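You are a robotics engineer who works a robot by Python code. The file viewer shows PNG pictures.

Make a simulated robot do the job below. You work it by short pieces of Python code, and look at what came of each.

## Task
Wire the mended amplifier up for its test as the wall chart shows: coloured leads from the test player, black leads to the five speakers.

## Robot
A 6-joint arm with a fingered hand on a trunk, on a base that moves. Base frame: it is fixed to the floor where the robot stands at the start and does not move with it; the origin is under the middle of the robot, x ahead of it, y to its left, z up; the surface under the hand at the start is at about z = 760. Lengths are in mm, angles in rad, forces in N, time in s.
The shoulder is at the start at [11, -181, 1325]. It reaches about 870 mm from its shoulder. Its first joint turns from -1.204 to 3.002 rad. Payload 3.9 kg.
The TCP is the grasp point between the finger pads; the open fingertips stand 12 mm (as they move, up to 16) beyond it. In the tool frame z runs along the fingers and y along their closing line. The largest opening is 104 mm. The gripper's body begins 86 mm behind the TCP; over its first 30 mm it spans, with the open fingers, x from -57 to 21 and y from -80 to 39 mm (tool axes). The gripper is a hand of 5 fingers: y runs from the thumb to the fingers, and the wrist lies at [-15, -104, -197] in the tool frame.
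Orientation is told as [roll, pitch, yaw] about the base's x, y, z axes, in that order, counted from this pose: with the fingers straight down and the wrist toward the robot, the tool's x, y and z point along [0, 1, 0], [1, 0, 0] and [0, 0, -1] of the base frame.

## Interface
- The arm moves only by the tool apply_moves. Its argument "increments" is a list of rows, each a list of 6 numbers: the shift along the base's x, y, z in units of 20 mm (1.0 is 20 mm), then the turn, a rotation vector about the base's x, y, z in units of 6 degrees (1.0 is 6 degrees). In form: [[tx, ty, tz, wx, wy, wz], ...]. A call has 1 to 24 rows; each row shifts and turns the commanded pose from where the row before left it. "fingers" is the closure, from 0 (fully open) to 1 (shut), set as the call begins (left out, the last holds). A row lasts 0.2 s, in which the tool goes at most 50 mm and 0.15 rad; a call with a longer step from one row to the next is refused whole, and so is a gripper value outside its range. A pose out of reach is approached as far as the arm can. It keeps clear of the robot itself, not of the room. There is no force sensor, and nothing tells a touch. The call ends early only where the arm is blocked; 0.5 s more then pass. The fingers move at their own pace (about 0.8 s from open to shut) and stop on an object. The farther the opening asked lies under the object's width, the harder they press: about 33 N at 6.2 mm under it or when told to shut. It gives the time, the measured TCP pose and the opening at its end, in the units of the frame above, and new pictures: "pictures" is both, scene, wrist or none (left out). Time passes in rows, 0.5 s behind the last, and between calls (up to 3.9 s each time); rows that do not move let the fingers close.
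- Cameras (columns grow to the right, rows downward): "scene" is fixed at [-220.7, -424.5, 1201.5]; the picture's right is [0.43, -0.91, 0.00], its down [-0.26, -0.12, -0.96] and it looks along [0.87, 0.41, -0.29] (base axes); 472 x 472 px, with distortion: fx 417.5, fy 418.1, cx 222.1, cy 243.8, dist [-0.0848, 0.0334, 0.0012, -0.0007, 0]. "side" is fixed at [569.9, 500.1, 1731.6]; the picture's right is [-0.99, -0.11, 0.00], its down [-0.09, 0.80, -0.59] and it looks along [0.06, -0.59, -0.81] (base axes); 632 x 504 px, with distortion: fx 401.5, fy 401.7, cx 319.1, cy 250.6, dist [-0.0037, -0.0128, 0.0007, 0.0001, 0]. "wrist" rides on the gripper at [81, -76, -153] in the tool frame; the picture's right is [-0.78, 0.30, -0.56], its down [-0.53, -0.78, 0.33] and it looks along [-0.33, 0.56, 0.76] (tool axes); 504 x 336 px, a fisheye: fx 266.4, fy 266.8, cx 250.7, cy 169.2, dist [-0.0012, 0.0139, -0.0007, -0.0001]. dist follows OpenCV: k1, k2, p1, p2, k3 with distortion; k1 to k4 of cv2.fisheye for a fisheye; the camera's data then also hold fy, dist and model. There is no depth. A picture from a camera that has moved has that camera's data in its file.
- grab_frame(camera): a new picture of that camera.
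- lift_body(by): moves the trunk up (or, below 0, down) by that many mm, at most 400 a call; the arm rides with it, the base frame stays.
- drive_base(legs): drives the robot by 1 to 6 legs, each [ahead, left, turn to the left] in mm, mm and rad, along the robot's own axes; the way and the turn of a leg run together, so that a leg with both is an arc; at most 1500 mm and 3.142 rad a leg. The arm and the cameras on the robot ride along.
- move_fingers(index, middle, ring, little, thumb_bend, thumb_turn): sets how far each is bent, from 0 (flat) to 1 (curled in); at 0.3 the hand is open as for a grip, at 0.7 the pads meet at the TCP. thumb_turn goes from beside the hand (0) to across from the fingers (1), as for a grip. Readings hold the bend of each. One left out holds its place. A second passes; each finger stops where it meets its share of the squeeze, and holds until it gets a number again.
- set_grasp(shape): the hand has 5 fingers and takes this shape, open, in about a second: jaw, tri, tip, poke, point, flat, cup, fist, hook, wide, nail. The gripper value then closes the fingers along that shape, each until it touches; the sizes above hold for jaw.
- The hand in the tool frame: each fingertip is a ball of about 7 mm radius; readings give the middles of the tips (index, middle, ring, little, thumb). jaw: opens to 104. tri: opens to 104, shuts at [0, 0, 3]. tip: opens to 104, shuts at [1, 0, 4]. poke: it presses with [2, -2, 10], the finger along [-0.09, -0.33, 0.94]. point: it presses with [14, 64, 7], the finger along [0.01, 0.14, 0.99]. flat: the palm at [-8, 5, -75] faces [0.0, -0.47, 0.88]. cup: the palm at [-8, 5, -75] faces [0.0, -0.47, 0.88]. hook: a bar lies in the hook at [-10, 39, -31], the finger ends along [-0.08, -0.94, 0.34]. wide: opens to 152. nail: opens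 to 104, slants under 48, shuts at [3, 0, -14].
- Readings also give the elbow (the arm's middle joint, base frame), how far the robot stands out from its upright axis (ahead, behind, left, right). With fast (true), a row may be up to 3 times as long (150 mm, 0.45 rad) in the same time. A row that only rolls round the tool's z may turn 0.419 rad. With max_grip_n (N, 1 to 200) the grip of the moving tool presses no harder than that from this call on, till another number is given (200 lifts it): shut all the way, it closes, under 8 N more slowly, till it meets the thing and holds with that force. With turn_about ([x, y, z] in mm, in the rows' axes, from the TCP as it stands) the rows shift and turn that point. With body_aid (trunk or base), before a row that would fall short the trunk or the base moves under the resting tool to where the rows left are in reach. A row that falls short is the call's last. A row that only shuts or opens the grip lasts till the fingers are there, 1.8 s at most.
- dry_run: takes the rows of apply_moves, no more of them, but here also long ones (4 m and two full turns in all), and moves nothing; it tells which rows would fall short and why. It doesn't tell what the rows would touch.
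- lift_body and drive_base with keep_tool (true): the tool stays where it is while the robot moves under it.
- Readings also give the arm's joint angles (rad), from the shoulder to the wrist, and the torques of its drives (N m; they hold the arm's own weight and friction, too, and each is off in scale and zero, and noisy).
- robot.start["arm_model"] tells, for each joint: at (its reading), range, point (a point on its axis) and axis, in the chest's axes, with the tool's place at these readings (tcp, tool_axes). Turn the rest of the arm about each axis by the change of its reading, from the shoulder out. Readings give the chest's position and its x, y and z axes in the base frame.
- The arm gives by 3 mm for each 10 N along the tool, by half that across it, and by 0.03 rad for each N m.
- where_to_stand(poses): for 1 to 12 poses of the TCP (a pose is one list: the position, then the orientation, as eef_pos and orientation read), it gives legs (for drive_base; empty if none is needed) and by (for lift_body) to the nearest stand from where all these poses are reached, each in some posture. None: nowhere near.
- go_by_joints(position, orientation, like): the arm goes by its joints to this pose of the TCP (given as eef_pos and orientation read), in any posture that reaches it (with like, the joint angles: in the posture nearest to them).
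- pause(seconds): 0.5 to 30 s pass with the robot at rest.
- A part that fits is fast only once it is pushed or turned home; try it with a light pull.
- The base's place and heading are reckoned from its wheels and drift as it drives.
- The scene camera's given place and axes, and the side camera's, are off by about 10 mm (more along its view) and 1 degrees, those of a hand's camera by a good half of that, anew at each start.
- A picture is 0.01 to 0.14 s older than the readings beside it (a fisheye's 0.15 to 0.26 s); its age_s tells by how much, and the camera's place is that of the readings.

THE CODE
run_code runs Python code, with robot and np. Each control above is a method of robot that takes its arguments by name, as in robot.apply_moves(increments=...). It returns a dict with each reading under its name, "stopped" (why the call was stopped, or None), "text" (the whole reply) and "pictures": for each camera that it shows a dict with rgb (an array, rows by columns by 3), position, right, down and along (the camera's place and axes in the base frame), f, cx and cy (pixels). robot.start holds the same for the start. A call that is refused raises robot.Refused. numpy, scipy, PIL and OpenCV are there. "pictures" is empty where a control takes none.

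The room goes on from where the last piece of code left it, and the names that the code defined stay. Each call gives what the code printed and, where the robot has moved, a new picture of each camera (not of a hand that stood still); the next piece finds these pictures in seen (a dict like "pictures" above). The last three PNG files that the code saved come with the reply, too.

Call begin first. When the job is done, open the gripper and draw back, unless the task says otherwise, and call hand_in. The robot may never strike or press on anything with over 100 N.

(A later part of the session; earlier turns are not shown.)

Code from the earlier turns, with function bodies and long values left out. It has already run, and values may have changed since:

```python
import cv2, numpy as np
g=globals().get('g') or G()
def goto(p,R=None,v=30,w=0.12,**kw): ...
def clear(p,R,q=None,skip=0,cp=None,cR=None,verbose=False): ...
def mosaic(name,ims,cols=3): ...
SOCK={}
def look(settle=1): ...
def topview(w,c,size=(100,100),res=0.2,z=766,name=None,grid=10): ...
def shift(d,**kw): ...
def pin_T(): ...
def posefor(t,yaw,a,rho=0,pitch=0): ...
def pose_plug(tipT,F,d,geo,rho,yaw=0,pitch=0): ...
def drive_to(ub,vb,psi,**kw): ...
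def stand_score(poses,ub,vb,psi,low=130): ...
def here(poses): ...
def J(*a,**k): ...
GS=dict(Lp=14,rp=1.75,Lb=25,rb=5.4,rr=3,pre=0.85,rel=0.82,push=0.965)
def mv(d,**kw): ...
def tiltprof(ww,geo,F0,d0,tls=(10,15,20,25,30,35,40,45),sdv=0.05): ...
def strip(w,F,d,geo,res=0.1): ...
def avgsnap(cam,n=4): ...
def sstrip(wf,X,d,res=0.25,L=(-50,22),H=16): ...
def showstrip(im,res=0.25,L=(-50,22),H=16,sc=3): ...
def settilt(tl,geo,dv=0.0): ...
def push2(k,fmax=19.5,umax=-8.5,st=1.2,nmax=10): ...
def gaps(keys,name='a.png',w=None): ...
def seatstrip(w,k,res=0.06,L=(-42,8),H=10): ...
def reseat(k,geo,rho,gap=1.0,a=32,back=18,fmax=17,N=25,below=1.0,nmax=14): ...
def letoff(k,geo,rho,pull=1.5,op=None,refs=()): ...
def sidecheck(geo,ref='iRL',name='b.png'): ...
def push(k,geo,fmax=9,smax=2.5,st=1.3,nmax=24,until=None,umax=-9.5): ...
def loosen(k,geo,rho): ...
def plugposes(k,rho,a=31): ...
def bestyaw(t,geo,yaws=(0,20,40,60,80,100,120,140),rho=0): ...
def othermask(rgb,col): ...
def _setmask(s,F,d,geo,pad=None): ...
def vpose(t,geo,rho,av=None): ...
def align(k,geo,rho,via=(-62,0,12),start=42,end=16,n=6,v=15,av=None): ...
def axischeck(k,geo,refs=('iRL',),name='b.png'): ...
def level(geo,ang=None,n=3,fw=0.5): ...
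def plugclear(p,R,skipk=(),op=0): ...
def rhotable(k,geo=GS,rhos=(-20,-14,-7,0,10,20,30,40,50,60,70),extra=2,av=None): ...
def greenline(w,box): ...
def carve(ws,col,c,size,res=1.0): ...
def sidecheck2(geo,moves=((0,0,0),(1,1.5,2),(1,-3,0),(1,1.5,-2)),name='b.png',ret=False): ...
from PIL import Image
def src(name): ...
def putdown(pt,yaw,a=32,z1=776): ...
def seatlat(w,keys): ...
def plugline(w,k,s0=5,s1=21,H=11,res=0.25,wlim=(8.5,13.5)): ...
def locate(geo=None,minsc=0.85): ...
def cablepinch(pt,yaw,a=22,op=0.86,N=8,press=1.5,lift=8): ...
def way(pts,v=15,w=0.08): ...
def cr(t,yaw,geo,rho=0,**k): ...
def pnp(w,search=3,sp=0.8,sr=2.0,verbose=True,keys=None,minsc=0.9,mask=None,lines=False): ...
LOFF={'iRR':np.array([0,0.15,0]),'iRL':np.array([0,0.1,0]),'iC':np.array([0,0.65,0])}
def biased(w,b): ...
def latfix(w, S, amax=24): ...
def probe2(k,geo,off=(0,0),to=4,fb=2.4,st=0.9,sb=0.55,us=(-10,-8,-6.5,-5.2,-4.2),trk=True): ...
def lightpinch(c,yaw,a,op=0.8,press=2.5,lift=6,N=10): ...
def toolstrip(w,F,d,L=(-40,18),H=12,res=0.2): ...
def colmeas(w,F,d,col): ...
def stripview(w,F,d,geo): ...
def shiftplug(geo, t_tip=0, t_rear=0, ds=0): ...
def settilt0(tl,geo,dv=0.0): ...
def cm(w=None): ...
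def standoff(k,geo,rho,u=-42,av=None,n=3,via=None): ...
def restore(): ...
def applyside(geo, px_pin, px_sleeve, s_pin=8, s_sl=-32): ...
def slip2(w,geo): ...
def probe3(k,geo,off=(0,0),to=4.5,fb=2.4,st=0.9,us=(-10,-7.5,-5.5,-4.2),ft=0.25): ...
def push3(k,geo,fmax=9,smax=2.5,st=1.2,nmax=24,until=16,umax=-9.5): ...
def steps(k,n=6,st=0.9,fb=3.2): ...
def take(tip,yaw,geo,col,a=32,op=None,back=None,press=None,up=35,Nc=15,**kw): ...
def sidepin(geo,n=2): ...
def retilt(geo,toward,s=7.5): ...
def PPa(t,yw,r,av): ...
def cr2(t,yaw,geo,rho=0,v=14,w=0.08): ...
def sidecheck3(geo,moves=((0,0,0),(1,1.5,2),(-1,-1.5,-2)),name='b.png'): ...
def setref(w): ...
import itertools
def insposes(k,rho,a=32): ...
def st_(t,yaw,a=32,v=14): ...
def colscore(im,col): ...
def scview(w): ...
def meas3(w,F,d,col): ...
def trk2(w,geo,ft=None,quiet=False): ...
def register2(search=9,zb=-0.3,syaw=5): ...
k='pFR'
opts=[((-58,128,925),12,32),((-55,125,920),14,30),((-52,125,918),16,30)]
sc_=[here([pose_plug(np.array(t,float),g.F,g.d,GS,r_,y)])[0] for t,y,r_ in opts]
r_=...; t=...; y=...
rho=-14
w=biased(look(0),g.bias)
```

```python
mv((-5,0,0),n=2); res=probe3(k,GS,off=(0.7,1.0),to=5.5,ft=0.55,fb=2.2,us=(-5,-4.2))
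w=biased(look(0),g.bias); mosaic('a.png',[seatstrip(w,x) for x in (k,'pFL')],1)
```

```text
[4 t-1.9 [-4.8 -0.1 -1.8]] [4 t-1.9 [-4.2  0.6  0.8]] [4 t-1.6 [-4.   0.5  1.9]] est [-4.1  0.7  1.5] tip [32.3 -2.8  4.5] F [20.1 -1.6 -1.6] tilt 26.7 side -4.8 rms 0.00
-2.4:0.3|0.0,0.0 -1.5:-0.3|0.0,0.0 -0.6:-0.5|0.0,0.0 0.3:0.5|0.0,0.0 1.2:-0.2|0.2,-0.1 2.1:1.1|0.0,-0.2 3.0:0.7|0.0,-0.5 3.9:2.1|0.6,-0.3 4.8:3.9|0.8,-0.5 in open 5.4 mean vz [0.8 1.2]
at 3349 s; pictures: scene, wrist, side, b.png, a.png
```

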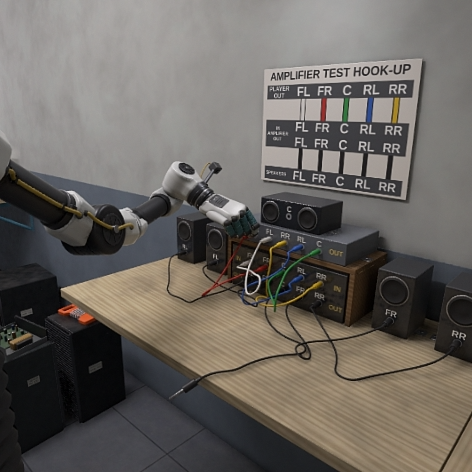

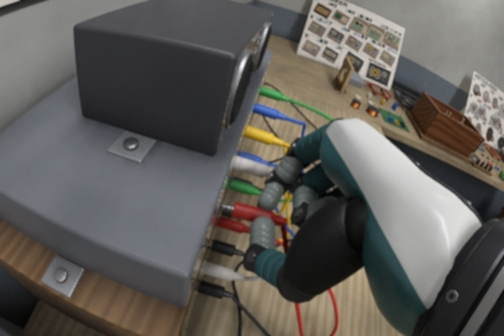

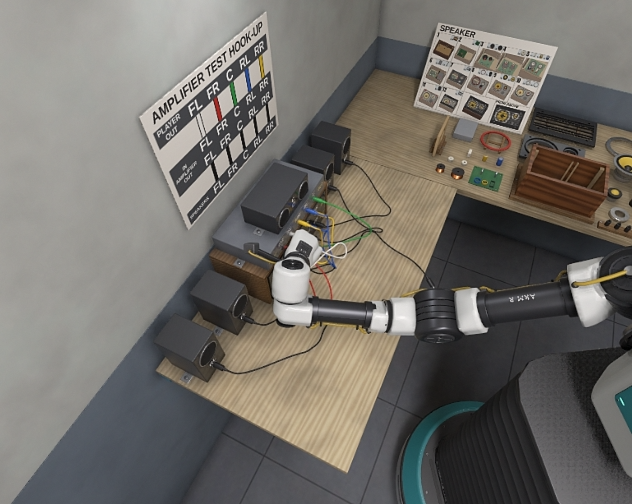

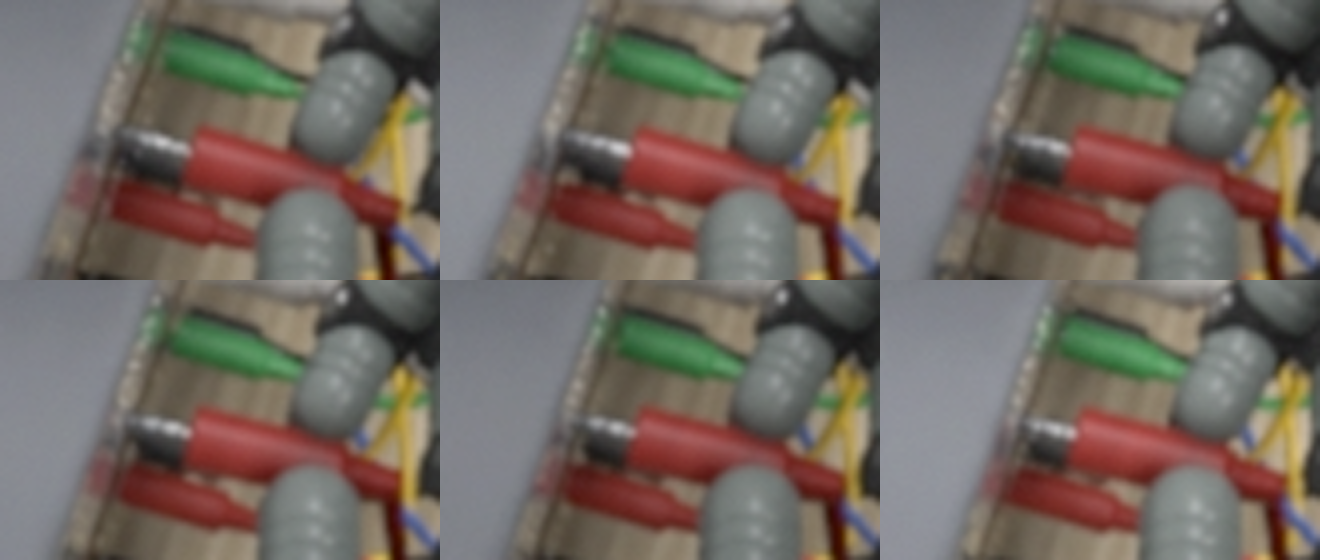

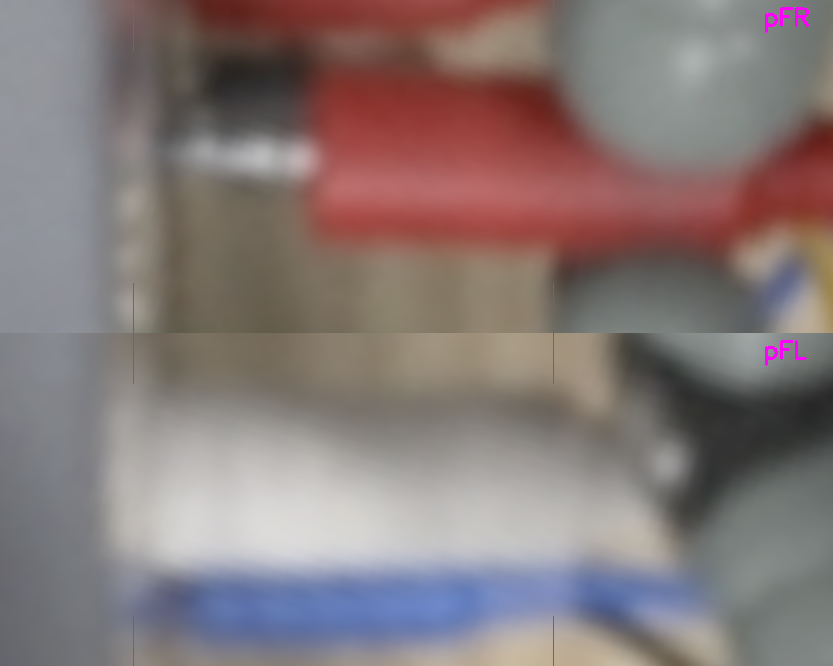

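```python
mv((0,0.2,-1.0)); dep,Fz=push3(k,GS,fmax=7.5,smax=3.5,until=9.5)
w=biased(look(0),g.bias); mosaic('a.png',[seatstrip(w,x) for x in (k,'pFL')],1)
```

```text
4.4:3.3|-0.2 5.8:4.0|-0.2 7.2:5.6|0.0 7.4:6.2|0.0 7.3:4.3|2.8 7.5:3.0|3.0 7.3:5.9|3.2 8.9:3.4|4.2
F [-3.4  0.8 -0. ] dep [ 8.9  1.5 -0.5] pinch [-21.8   2.5   4.5] clear (58.5, 'player', 17) open 5.4
at 3353 s; pictures: scene, wrist, side, b.png, a.png
```

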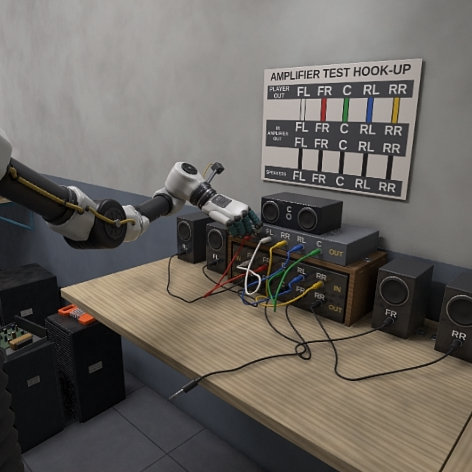

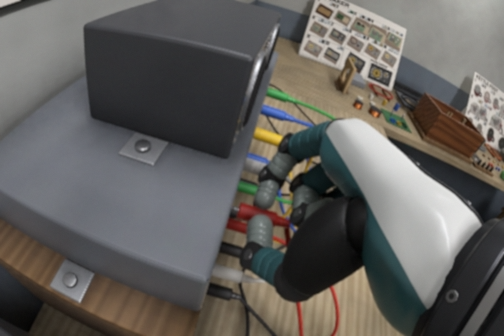

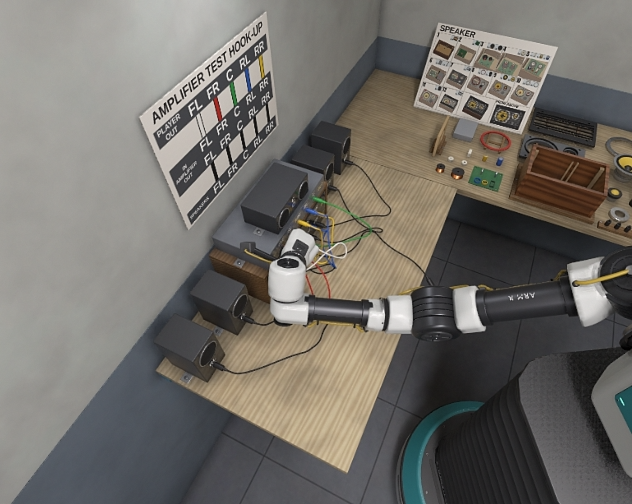

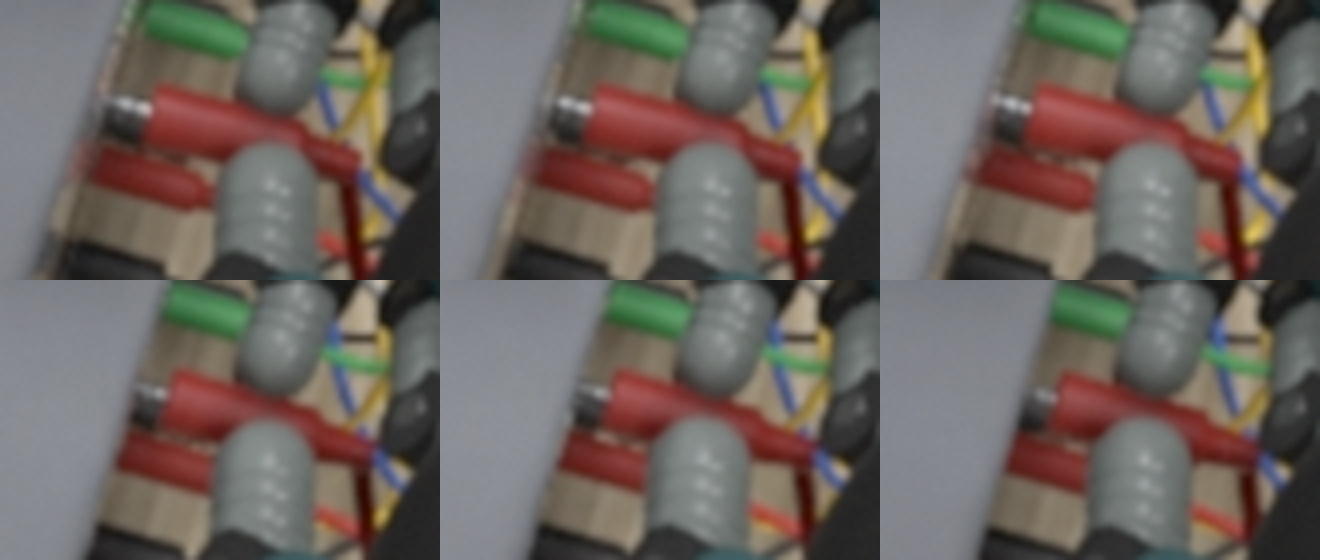

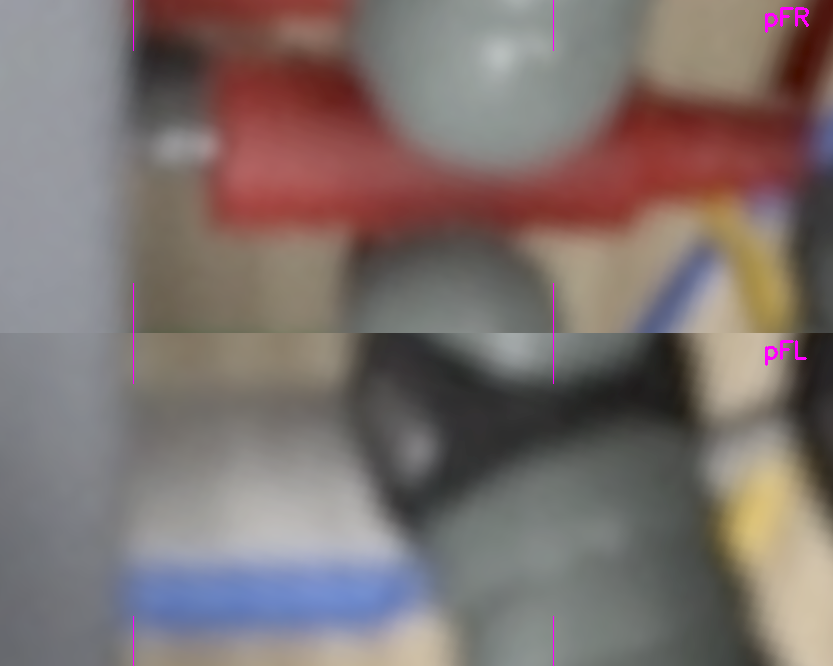

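```python
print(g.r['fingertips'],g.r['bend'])
loosen(k,GS,rho); print(src('pinloc'))
w=biased(look(1),g.bias); mosaic('a.png',[seatstrip(w,x) for x in (k,'pFL')],1)
```

```text
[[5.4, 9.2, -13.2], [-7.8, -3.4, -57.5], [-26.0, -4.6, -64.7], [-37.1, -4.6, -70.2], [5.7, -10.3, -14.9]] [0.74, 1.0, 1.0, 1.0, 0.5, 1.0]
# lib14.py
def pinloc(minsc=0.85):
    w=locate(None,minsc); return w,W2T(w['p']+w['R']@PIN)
at 3356 s; pictures: scene, wrist, side, a.png
```

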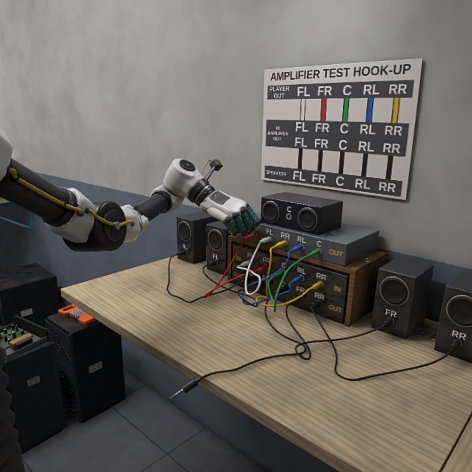

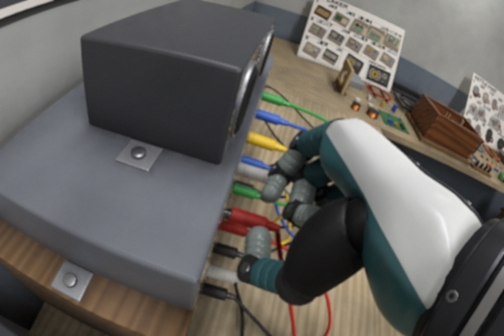

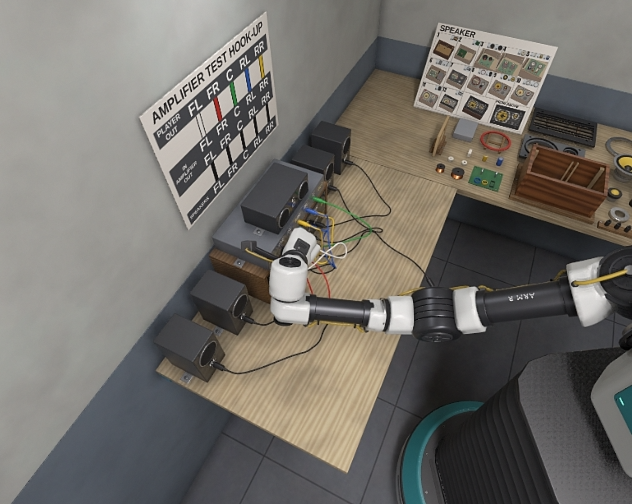

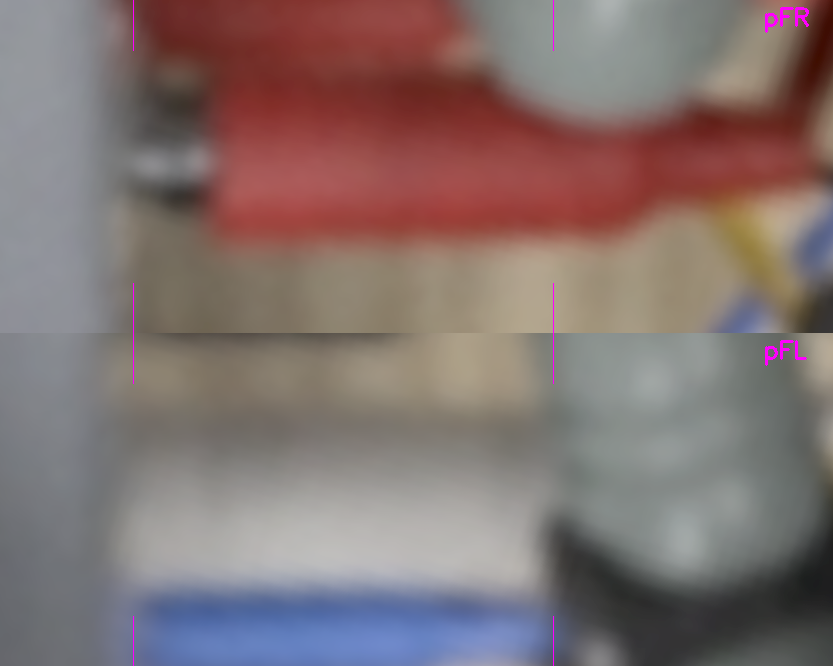

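```python
p_,R_=posefor(SOCK[k]+[-13,0,1],0,28,-16); print(plugclear(p_,R_,skipk=(k,),op=4),clear(p_,R_,skip=6),here([(p_,R_)]),g.bias)
rho=-16; reseat(k,GS,rho,gap=4.9,a=28,back=20,fmax=16.5,N=22,below=1.0,nmax=16)
w=biased(look(0),g.bias); mosaic('a.png',[seatstrip(w,x) for x in (k,'pFL')],1); print(g.r['opening'])
```

```text
(6.9, 'pFL', 2) (21.5, 'player', 8) [np.float64(0.19)] [ 0.3   0.05 -0.15]
grip F [ 1.4 -1.7 -1.2] [4.3, 8.9, -13.8] [2.9, -10.2, -16.1]
-24.5:-1.4 -23.4:2.6 -22.9:4.5 -22.3:7.0 -21.4:9.2 -21.2:9.5 -20.8:11.7 -17.4:6.3 -17.2:8.6 -17.3:12.0 -16.9:14.9 -16.0:15.5 -14.2:16.3 -13.8:16.6 [-16.6  -0.8  -1.7]
6.8
at 3372 s; pictures: scene, wrist, side, b.png, a.png
```

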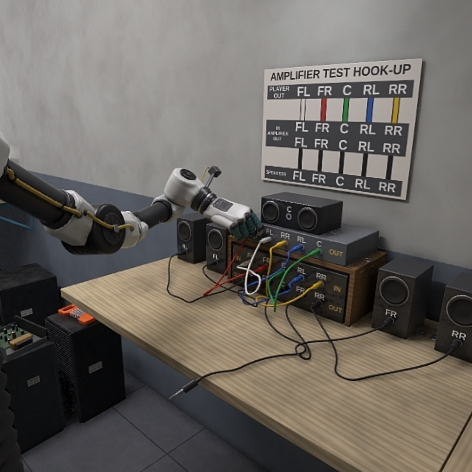

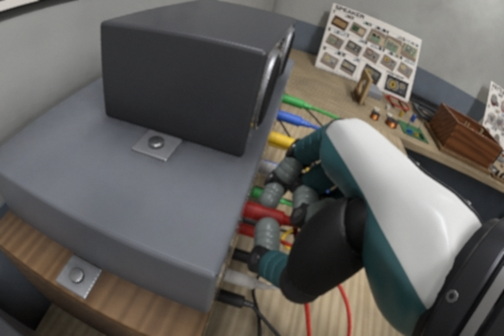

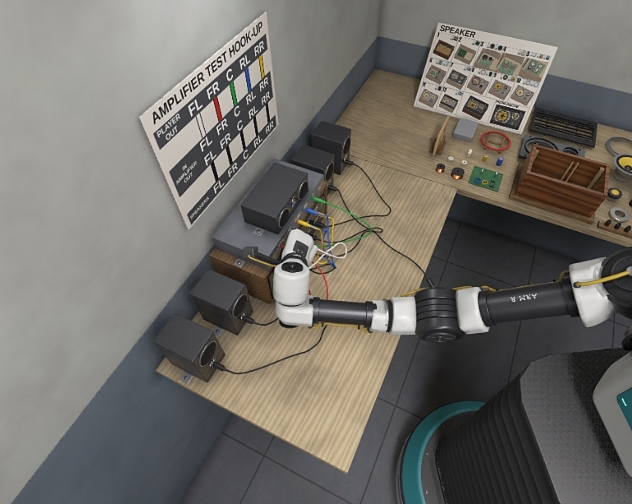

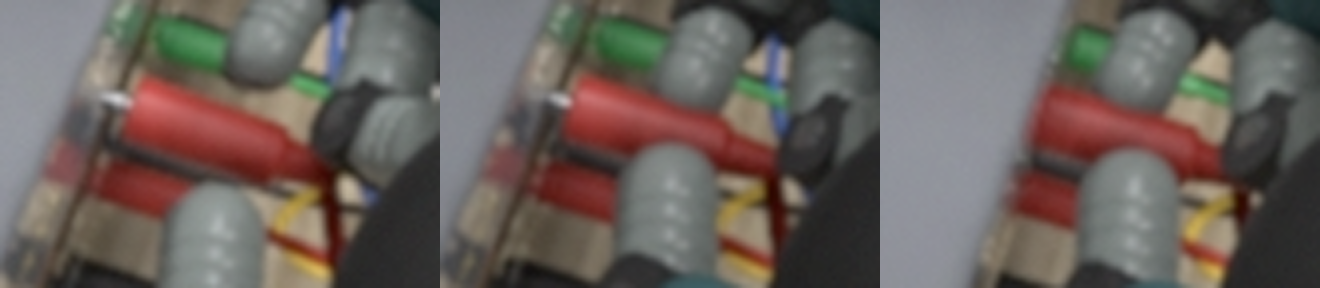

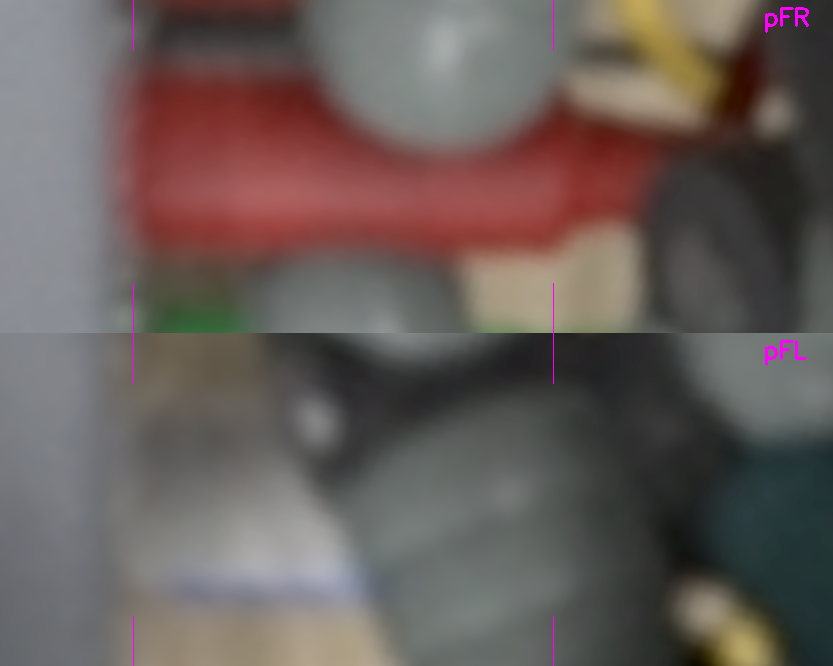

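```python
gp=letoff(k,GS,rho,pull=-0.5,refs=('pFL','pRR'))
```

```text
pull ['-5.3', '-2.4', '0.5'] final gap [0.5 0.5 2.2] rings 1 cost 2.21
at 3379 s; pictures: scene, wrist, side, a.png
```

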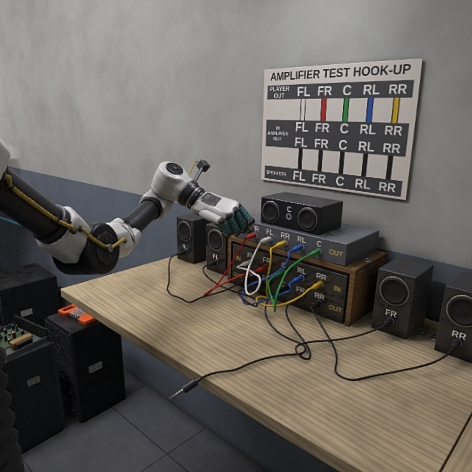

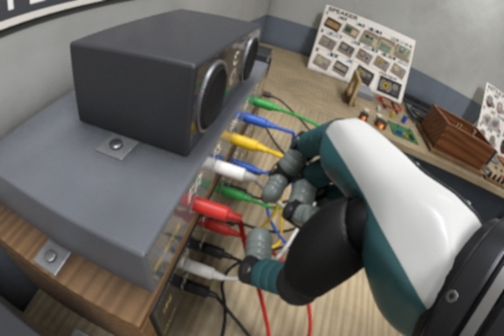

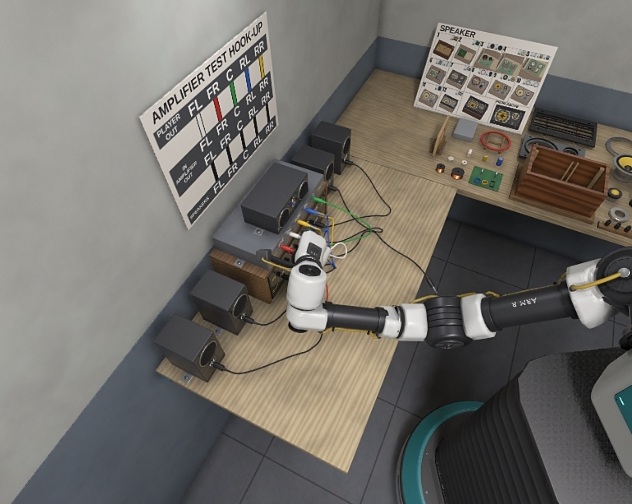

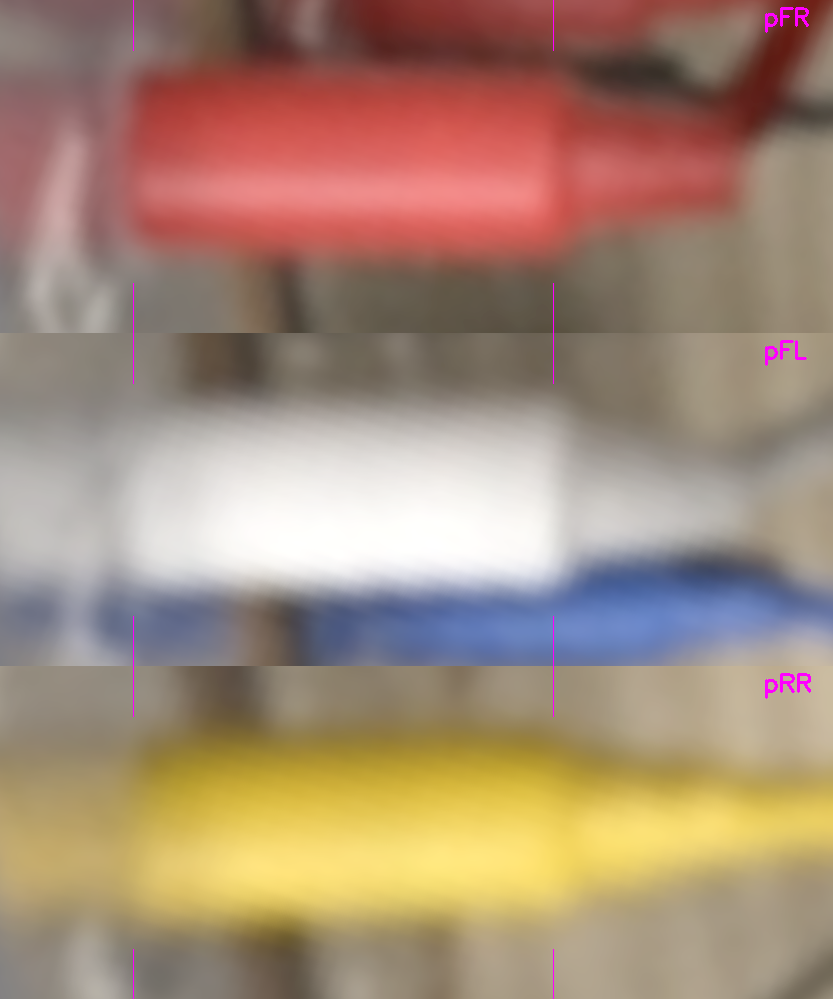

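```python
LOFF['pFR']=np.array([0,0.2,0.])
shift((-10,10,25),n=3); shift((-50,10,15),n=4)
J(*posefor((-200,120,970),42,28))
def insC(rho,a=32):
    S=SOCK['sC']; return [posefor(S+[-120,0,10],0,a,rho),posefor(S+[-60,0,0],0,a,rho),posefor(S+[-12,0,0],0,a,rho)]
for rho_ in (-10,0,15,30):
    res=[(round(stand_score(insC(rho_),*st),2),st) for st in itertools.product((-750,-790,-830),(-40,40,120,200),(20,28,35))]
    res.sort(reverse=True); p_,R_=insC(rho_)[-1]; print(rho_,res[:5],plugclear(p_,R_,op=3),clear(p_,R_,skip=6))
```

```text
-10 [(0.22, (-750, 200, 20)), (0.18, (-790, 120, 28)), (0.15, (-790, 200, 28)), (np.float64(0.15), (-790, 200, 20)), (0.14, (-750, 120, 20))] (46.0, 'pFL', 3) (21.2, 'spkC', 8)
0 [(np.float64(0.19), (-790, 200, 20)), (0.16, (-750, 120, 20)), (0.12, (-750, 200, 20)), (np.float64(0.12), (-790, 120, 20)), (np.float64(0.12), (-790, 40, 28))] (50.9, 'pRR', 0) (21.2, 'spkC', 8)
15 [(0.11, (-790, 120, 20)), (0.1, (-830, 200, 28)), (0.1, (-830, 120, 28)), (0.09, (-790, 200, 20)), (np.float64(0.09), (-790, 40, 20))] (45.1, 'pRL', 2) (21.2, 'spkC', 8)
30 [(0.24, (-830, 200, 35)), (0.11, (-830, 200, 28)), (0.09, (-790, 40, 20)), (0.09, (-830, 40, 28)), (0.07, (-830, -40, 35))] (36.5, 'pRL', 2) (21.2, 'spkC', 6)
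at 3383 s; pictures: scene, wrist, side
```

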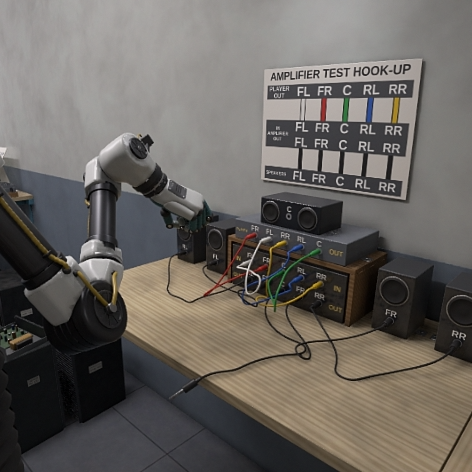

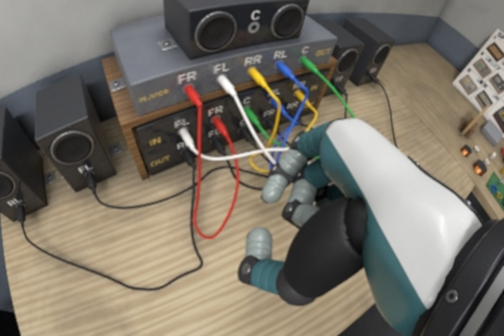

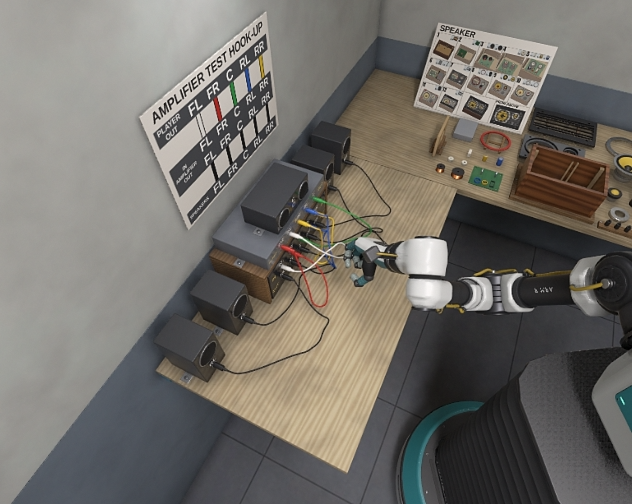

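```python
pa=[posefor((-305,-117,830),158,18),posefor((-305,-117,768),158,18),posefor((-280,-70,850),130,18),posefor((-255,10,840),105,18),posefor((-250,-30,770),100,18)]
res=[(round(stand_score(pa,*st),2),st) for st in itertools.product((-780,-820,-860,-900),(-110,-60,0,50),(15,22,30,38))]
res.sort(reverse=True); print(res[:8])
for low in (60,0):
    res=[(round(stand_score(insC(0),*st,low),2),st) for st in itertools.product((-750,-790,-830),(-40,40,120,200),(20,28,35))]
    res.sort(reverse=True); print(low,res[:6])
```

```text
[(np.float64(0.52), (-860, 50, 30)), (0.51, (-900, -60, 38)), (0.45, (-860, -60, 38)), (np.float64(0.45), (-900, 0, 30)), (0.44, (-860, 0, 30)), (np.float64(0.44), (-900, 0, 38)), (0.44, (-900, -110, 38)), (0.43, (-860, 50, 22))]
60 [(np.float64(0.25), (-750, 200, 20)), (np.float64(0.2), (-790, 200, 28)), (0.18, (-750, 120, 28)), (0.16, (-750, 120, 20)), (0.16, (-750, 40, 28)), (0.15, (-750, 200, 28))]
0 [(np.float64(0.25), (-750, 200, 28)), (0.22, (-750, 120, 35)), (0.21, (-750, 200, 35)), (np.float64(0.18), (-750, 120, 28)), (np.float64(0.18), (-790, 200, 35)), (np.float64(0.17), (-750, 40, 35))]
at 3383 s; pictures: none, as the robot has not moved
```

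```python
shift((-20,0,0),n=2)
drive_to(-860,10,31); print(pin_T().round(0), g.r['stopped'])
print(here([posefor((-230,-20,970),50,28),posefor((-250,-20,970),50,28)]))
J(*posefor((-240,-20,970),50,28)); look(2); register2(search=12)
Image.fromarray(cv2.resize(look(0)['rgb'],None,fx=2,fy=2,interpolation=cv2.INTER_CUBIC)).save('a.png')
```

```text
base [-857.     8.6   30.8]
[-298. -103.  970.] None
[0.24, 0.21]
['sC'] d(uvz) [ 0.4 -2.9 -0.3] rot [-0.  -0.  -0.1] res 0.0
['sC'] d(uvz) [-0.1 -0.1 -0.3] rot [ 0.  0. -0.] res 0.0
frame -19.13 [ 714.5 -162.8    0.1] base [-856.7    5.7   30.8]
at 3391 s; pictures: scene, wrist, side, a.png
```

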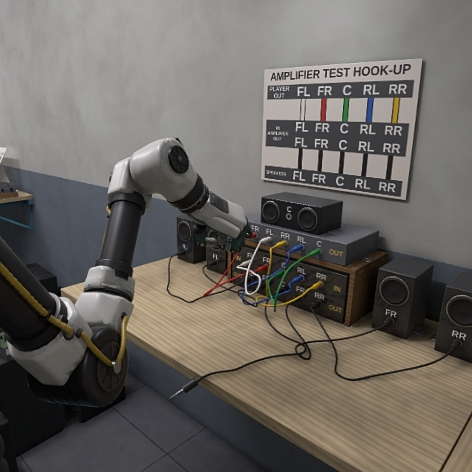

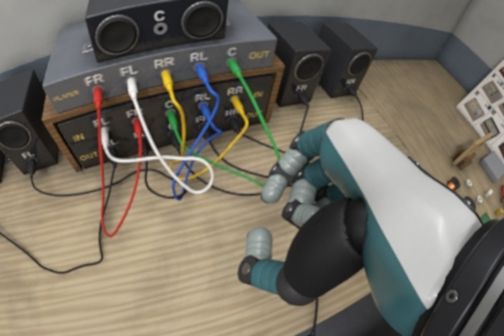

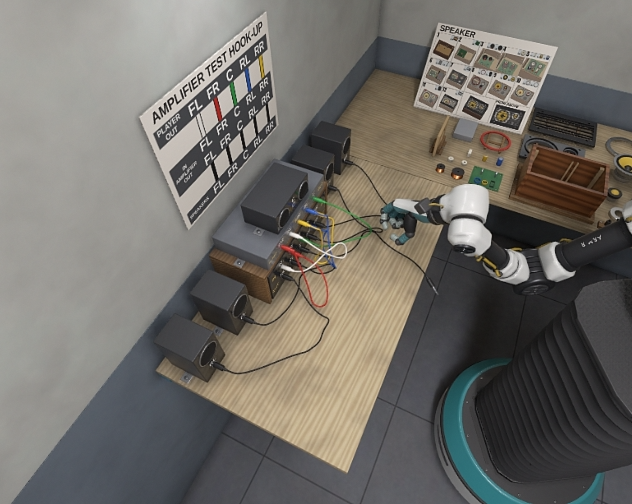

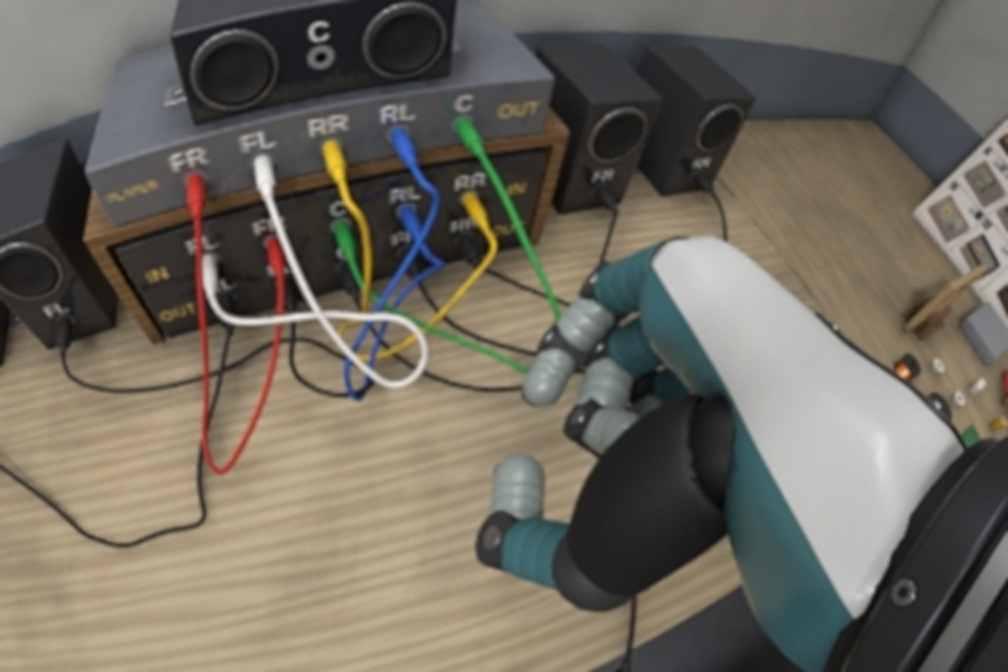

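```python
seq=[posefor((-260,-100,900),50,28),posefor((-235,-195,830),50,26),posefor((-215,-200,795),50,26)]
print(here(seq))
if all(x is not None and x>0.05 for x in here(seq)):
    for p_,R_ in seq: J(p_,R_,fingers=0.86)
    look(2); w=look(0); fr=np.mean([look(0)['rgb'].astype(float) for i in range(3)],0); w['rgb']=np.clip(255*(fr/255)**0.6,0,255).astype(np.uint8)
    topview(w,(-158,-165),(90,90),0.1,z=765,name='a.png',grid=10)
```

```text
[0.35, 0.55, np.float64(0.66)]
at 3396 s; pictures: scene, wrist, side, a.png
```

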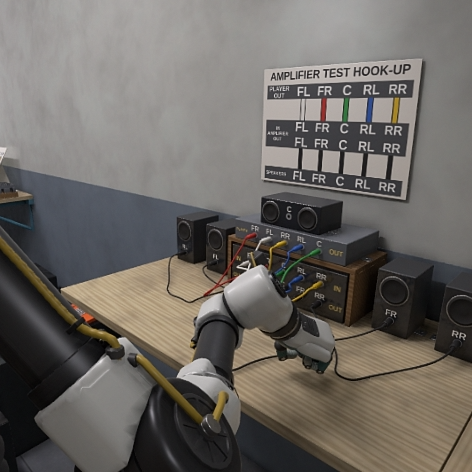

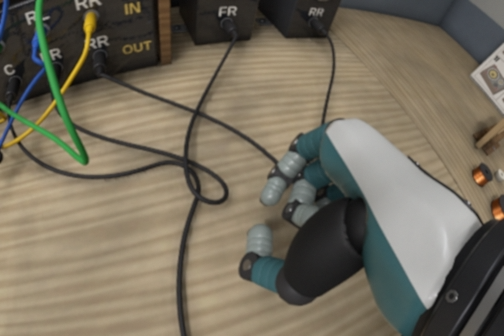

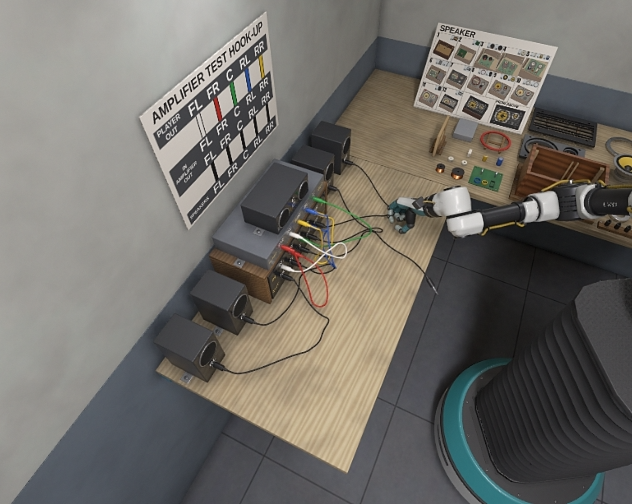

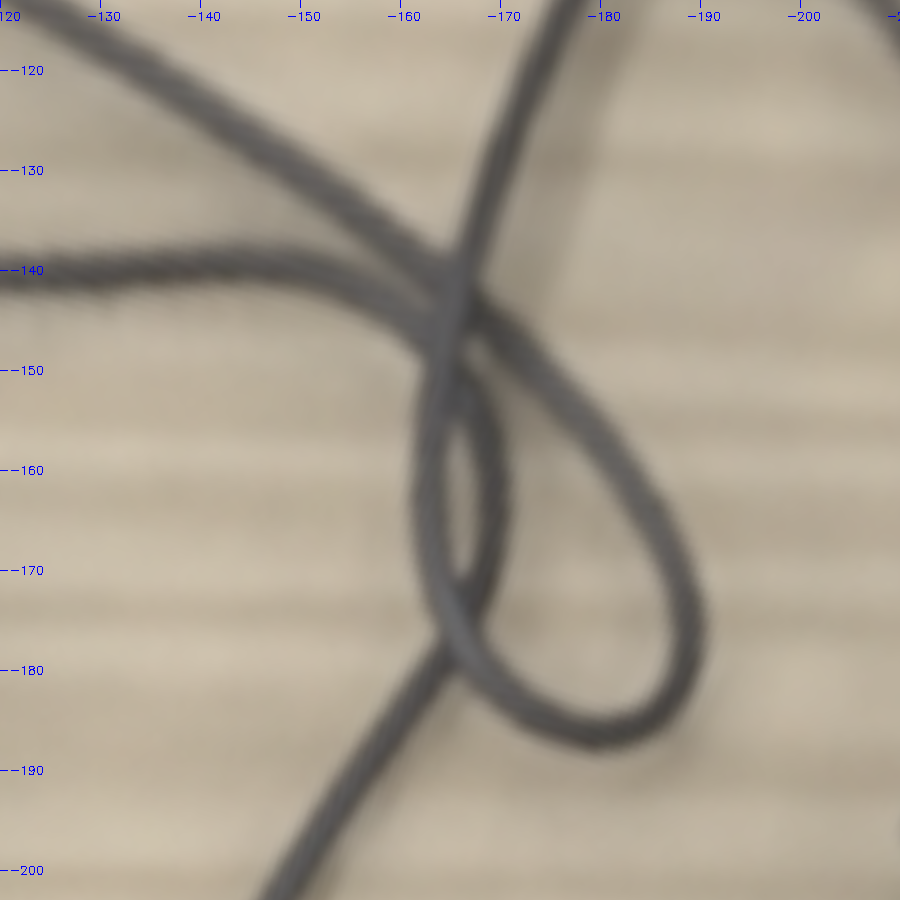

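```python
seq=[posefor((-260,-170,825),70,24),posefor((-285,-140,820),105,20),posefor((-292,-128,812),135,18),posefor((-290,-125,808),158,18)]
print(here(seq))
if all(x is not None and x>0.05 for x in here(seq)):
    for p_,R_ in seq: J(p_,R_,fingers=0.86)
    w=look(1); topview(w,(-345,-95),(160,160),0.2,z=764,name='a.png',grid=10)
```

```text
[0.49, np.float64(-0.05), np.float64(0.58), np.float64(0.56)]
at 3396 s; pictures: none, as the robot has not moved
```

```python
for seq in ([posefor((-245,-170,815),70,22),posefor((-255,-130,805),105,18),posefor((-275,-120,805),135,18),posefor((-290,-125,805),158,18)],
            [posefor((-245,-150,815),70,22),posefor((-255,-90,805),105,16),posefor((-275,-100,805),135,16),posefor((-290,-125,805),158,18)]):
    h=here(seq); print(h)
    if all(x is not None and x>0.15 for x in h):
        for p_,R_ in seq: J(p_,R_,fingers=0.86)
        w=look(1); topview(w,(-345,-95),(160,160),0.2,z=764,name='a.png',grid=10); break
```

```text
[0.56, np.float64(0.57), np.float64(0.64), np.float64(0.56)]
at 3405 s; pictures: scene, wrist, side, a.png
```

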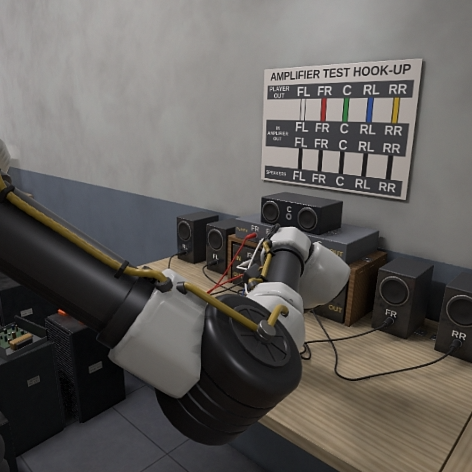

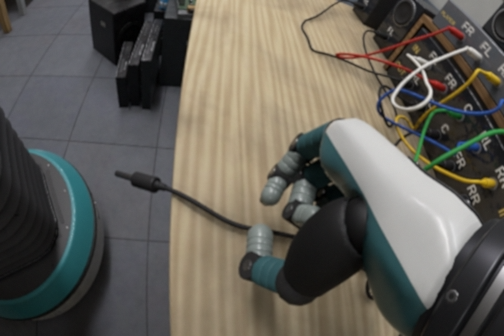

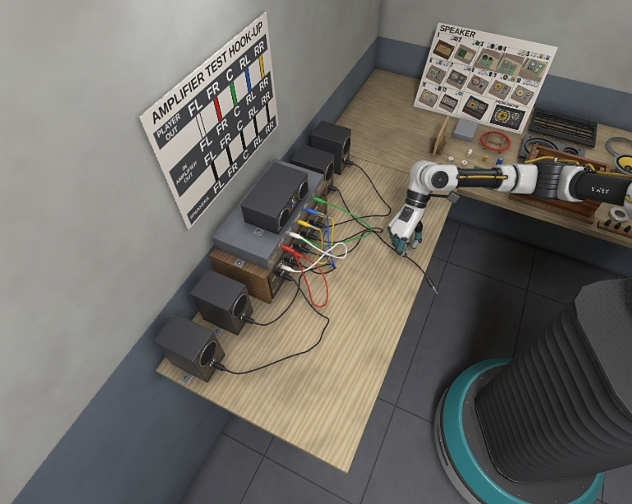

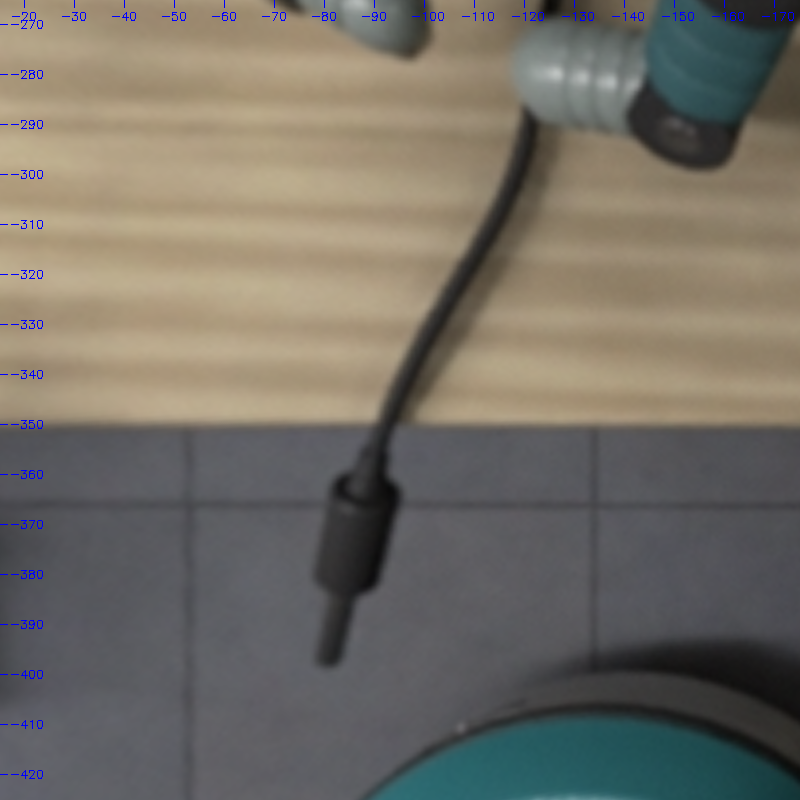

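```python
print(here([posefor((-316,-112,790),150,18),posefor((-316,-112,768),150,18)]))
cablepinch((-316,-111.5),150,a=18,op=0.85,N=9)
```

```text
[np.float64(0.65), np.float64(0.62)]
down at 7.6 [-0.6 -1.3  3.5]
opening 0.0 [-315.2 -110.9  771.9]
at 3417 s; pictures: scene, wrist, side, a.png
```

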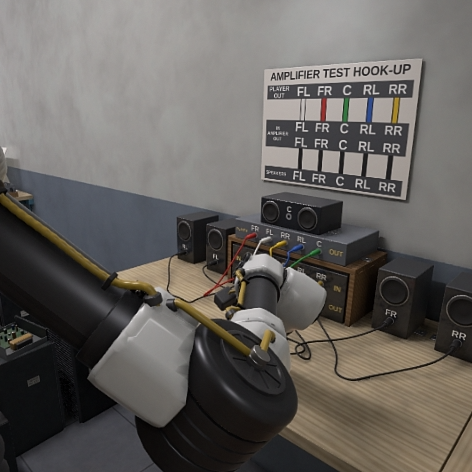

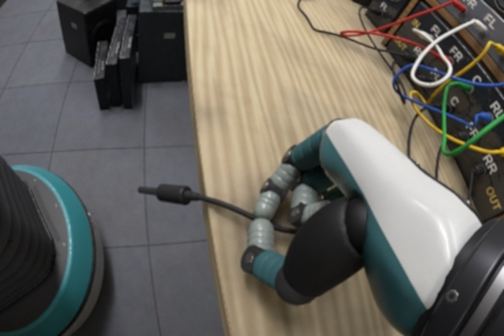

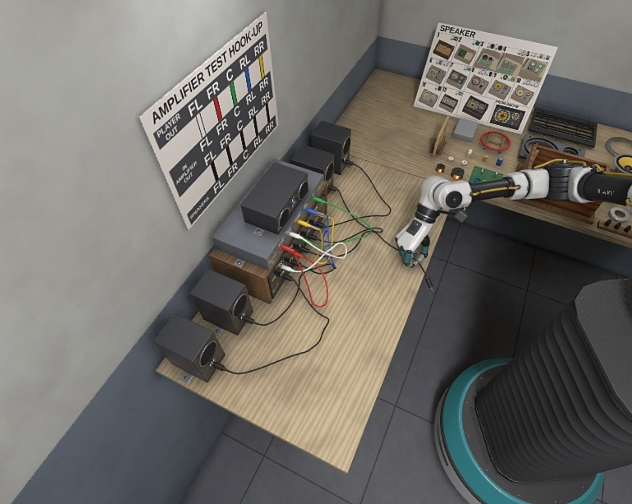

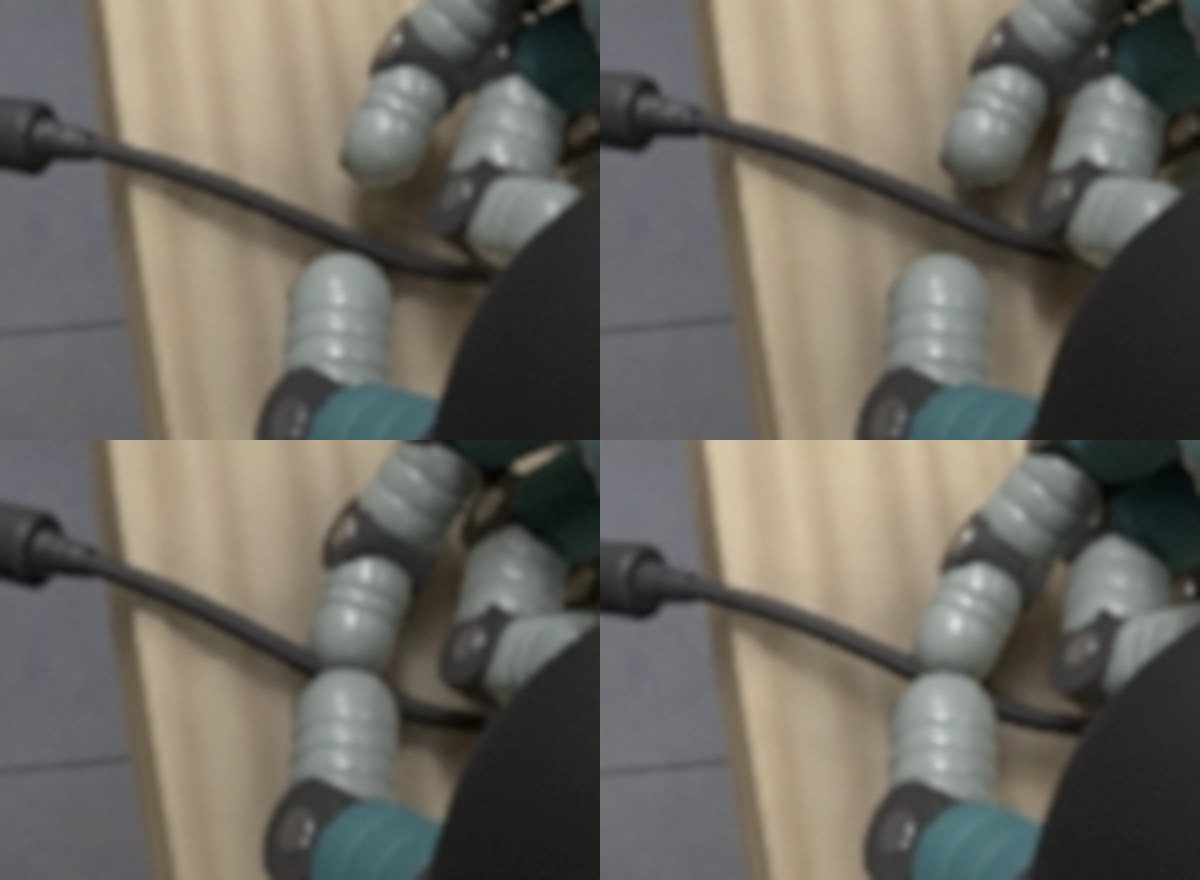

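```python
ims=[]
wps=[((-308,-108,795),148),((-285,-95,822),138),((-265,-55,835),120),((-255,10,835),105)]
print(here([posefor(t,y,18) for t,y in wps]))
for t,y in wps[:3]:
    goto(*posefor(t,y,18),v=10,w=0.06); ims.append(look(0)['rgb'])
mosaic('a.png',ims,2)
```

```text
[np.float64(0.65), 0.68, 0.59, 0.48]
at 3422 s; pictures: scene, wrist, side, a.png
```

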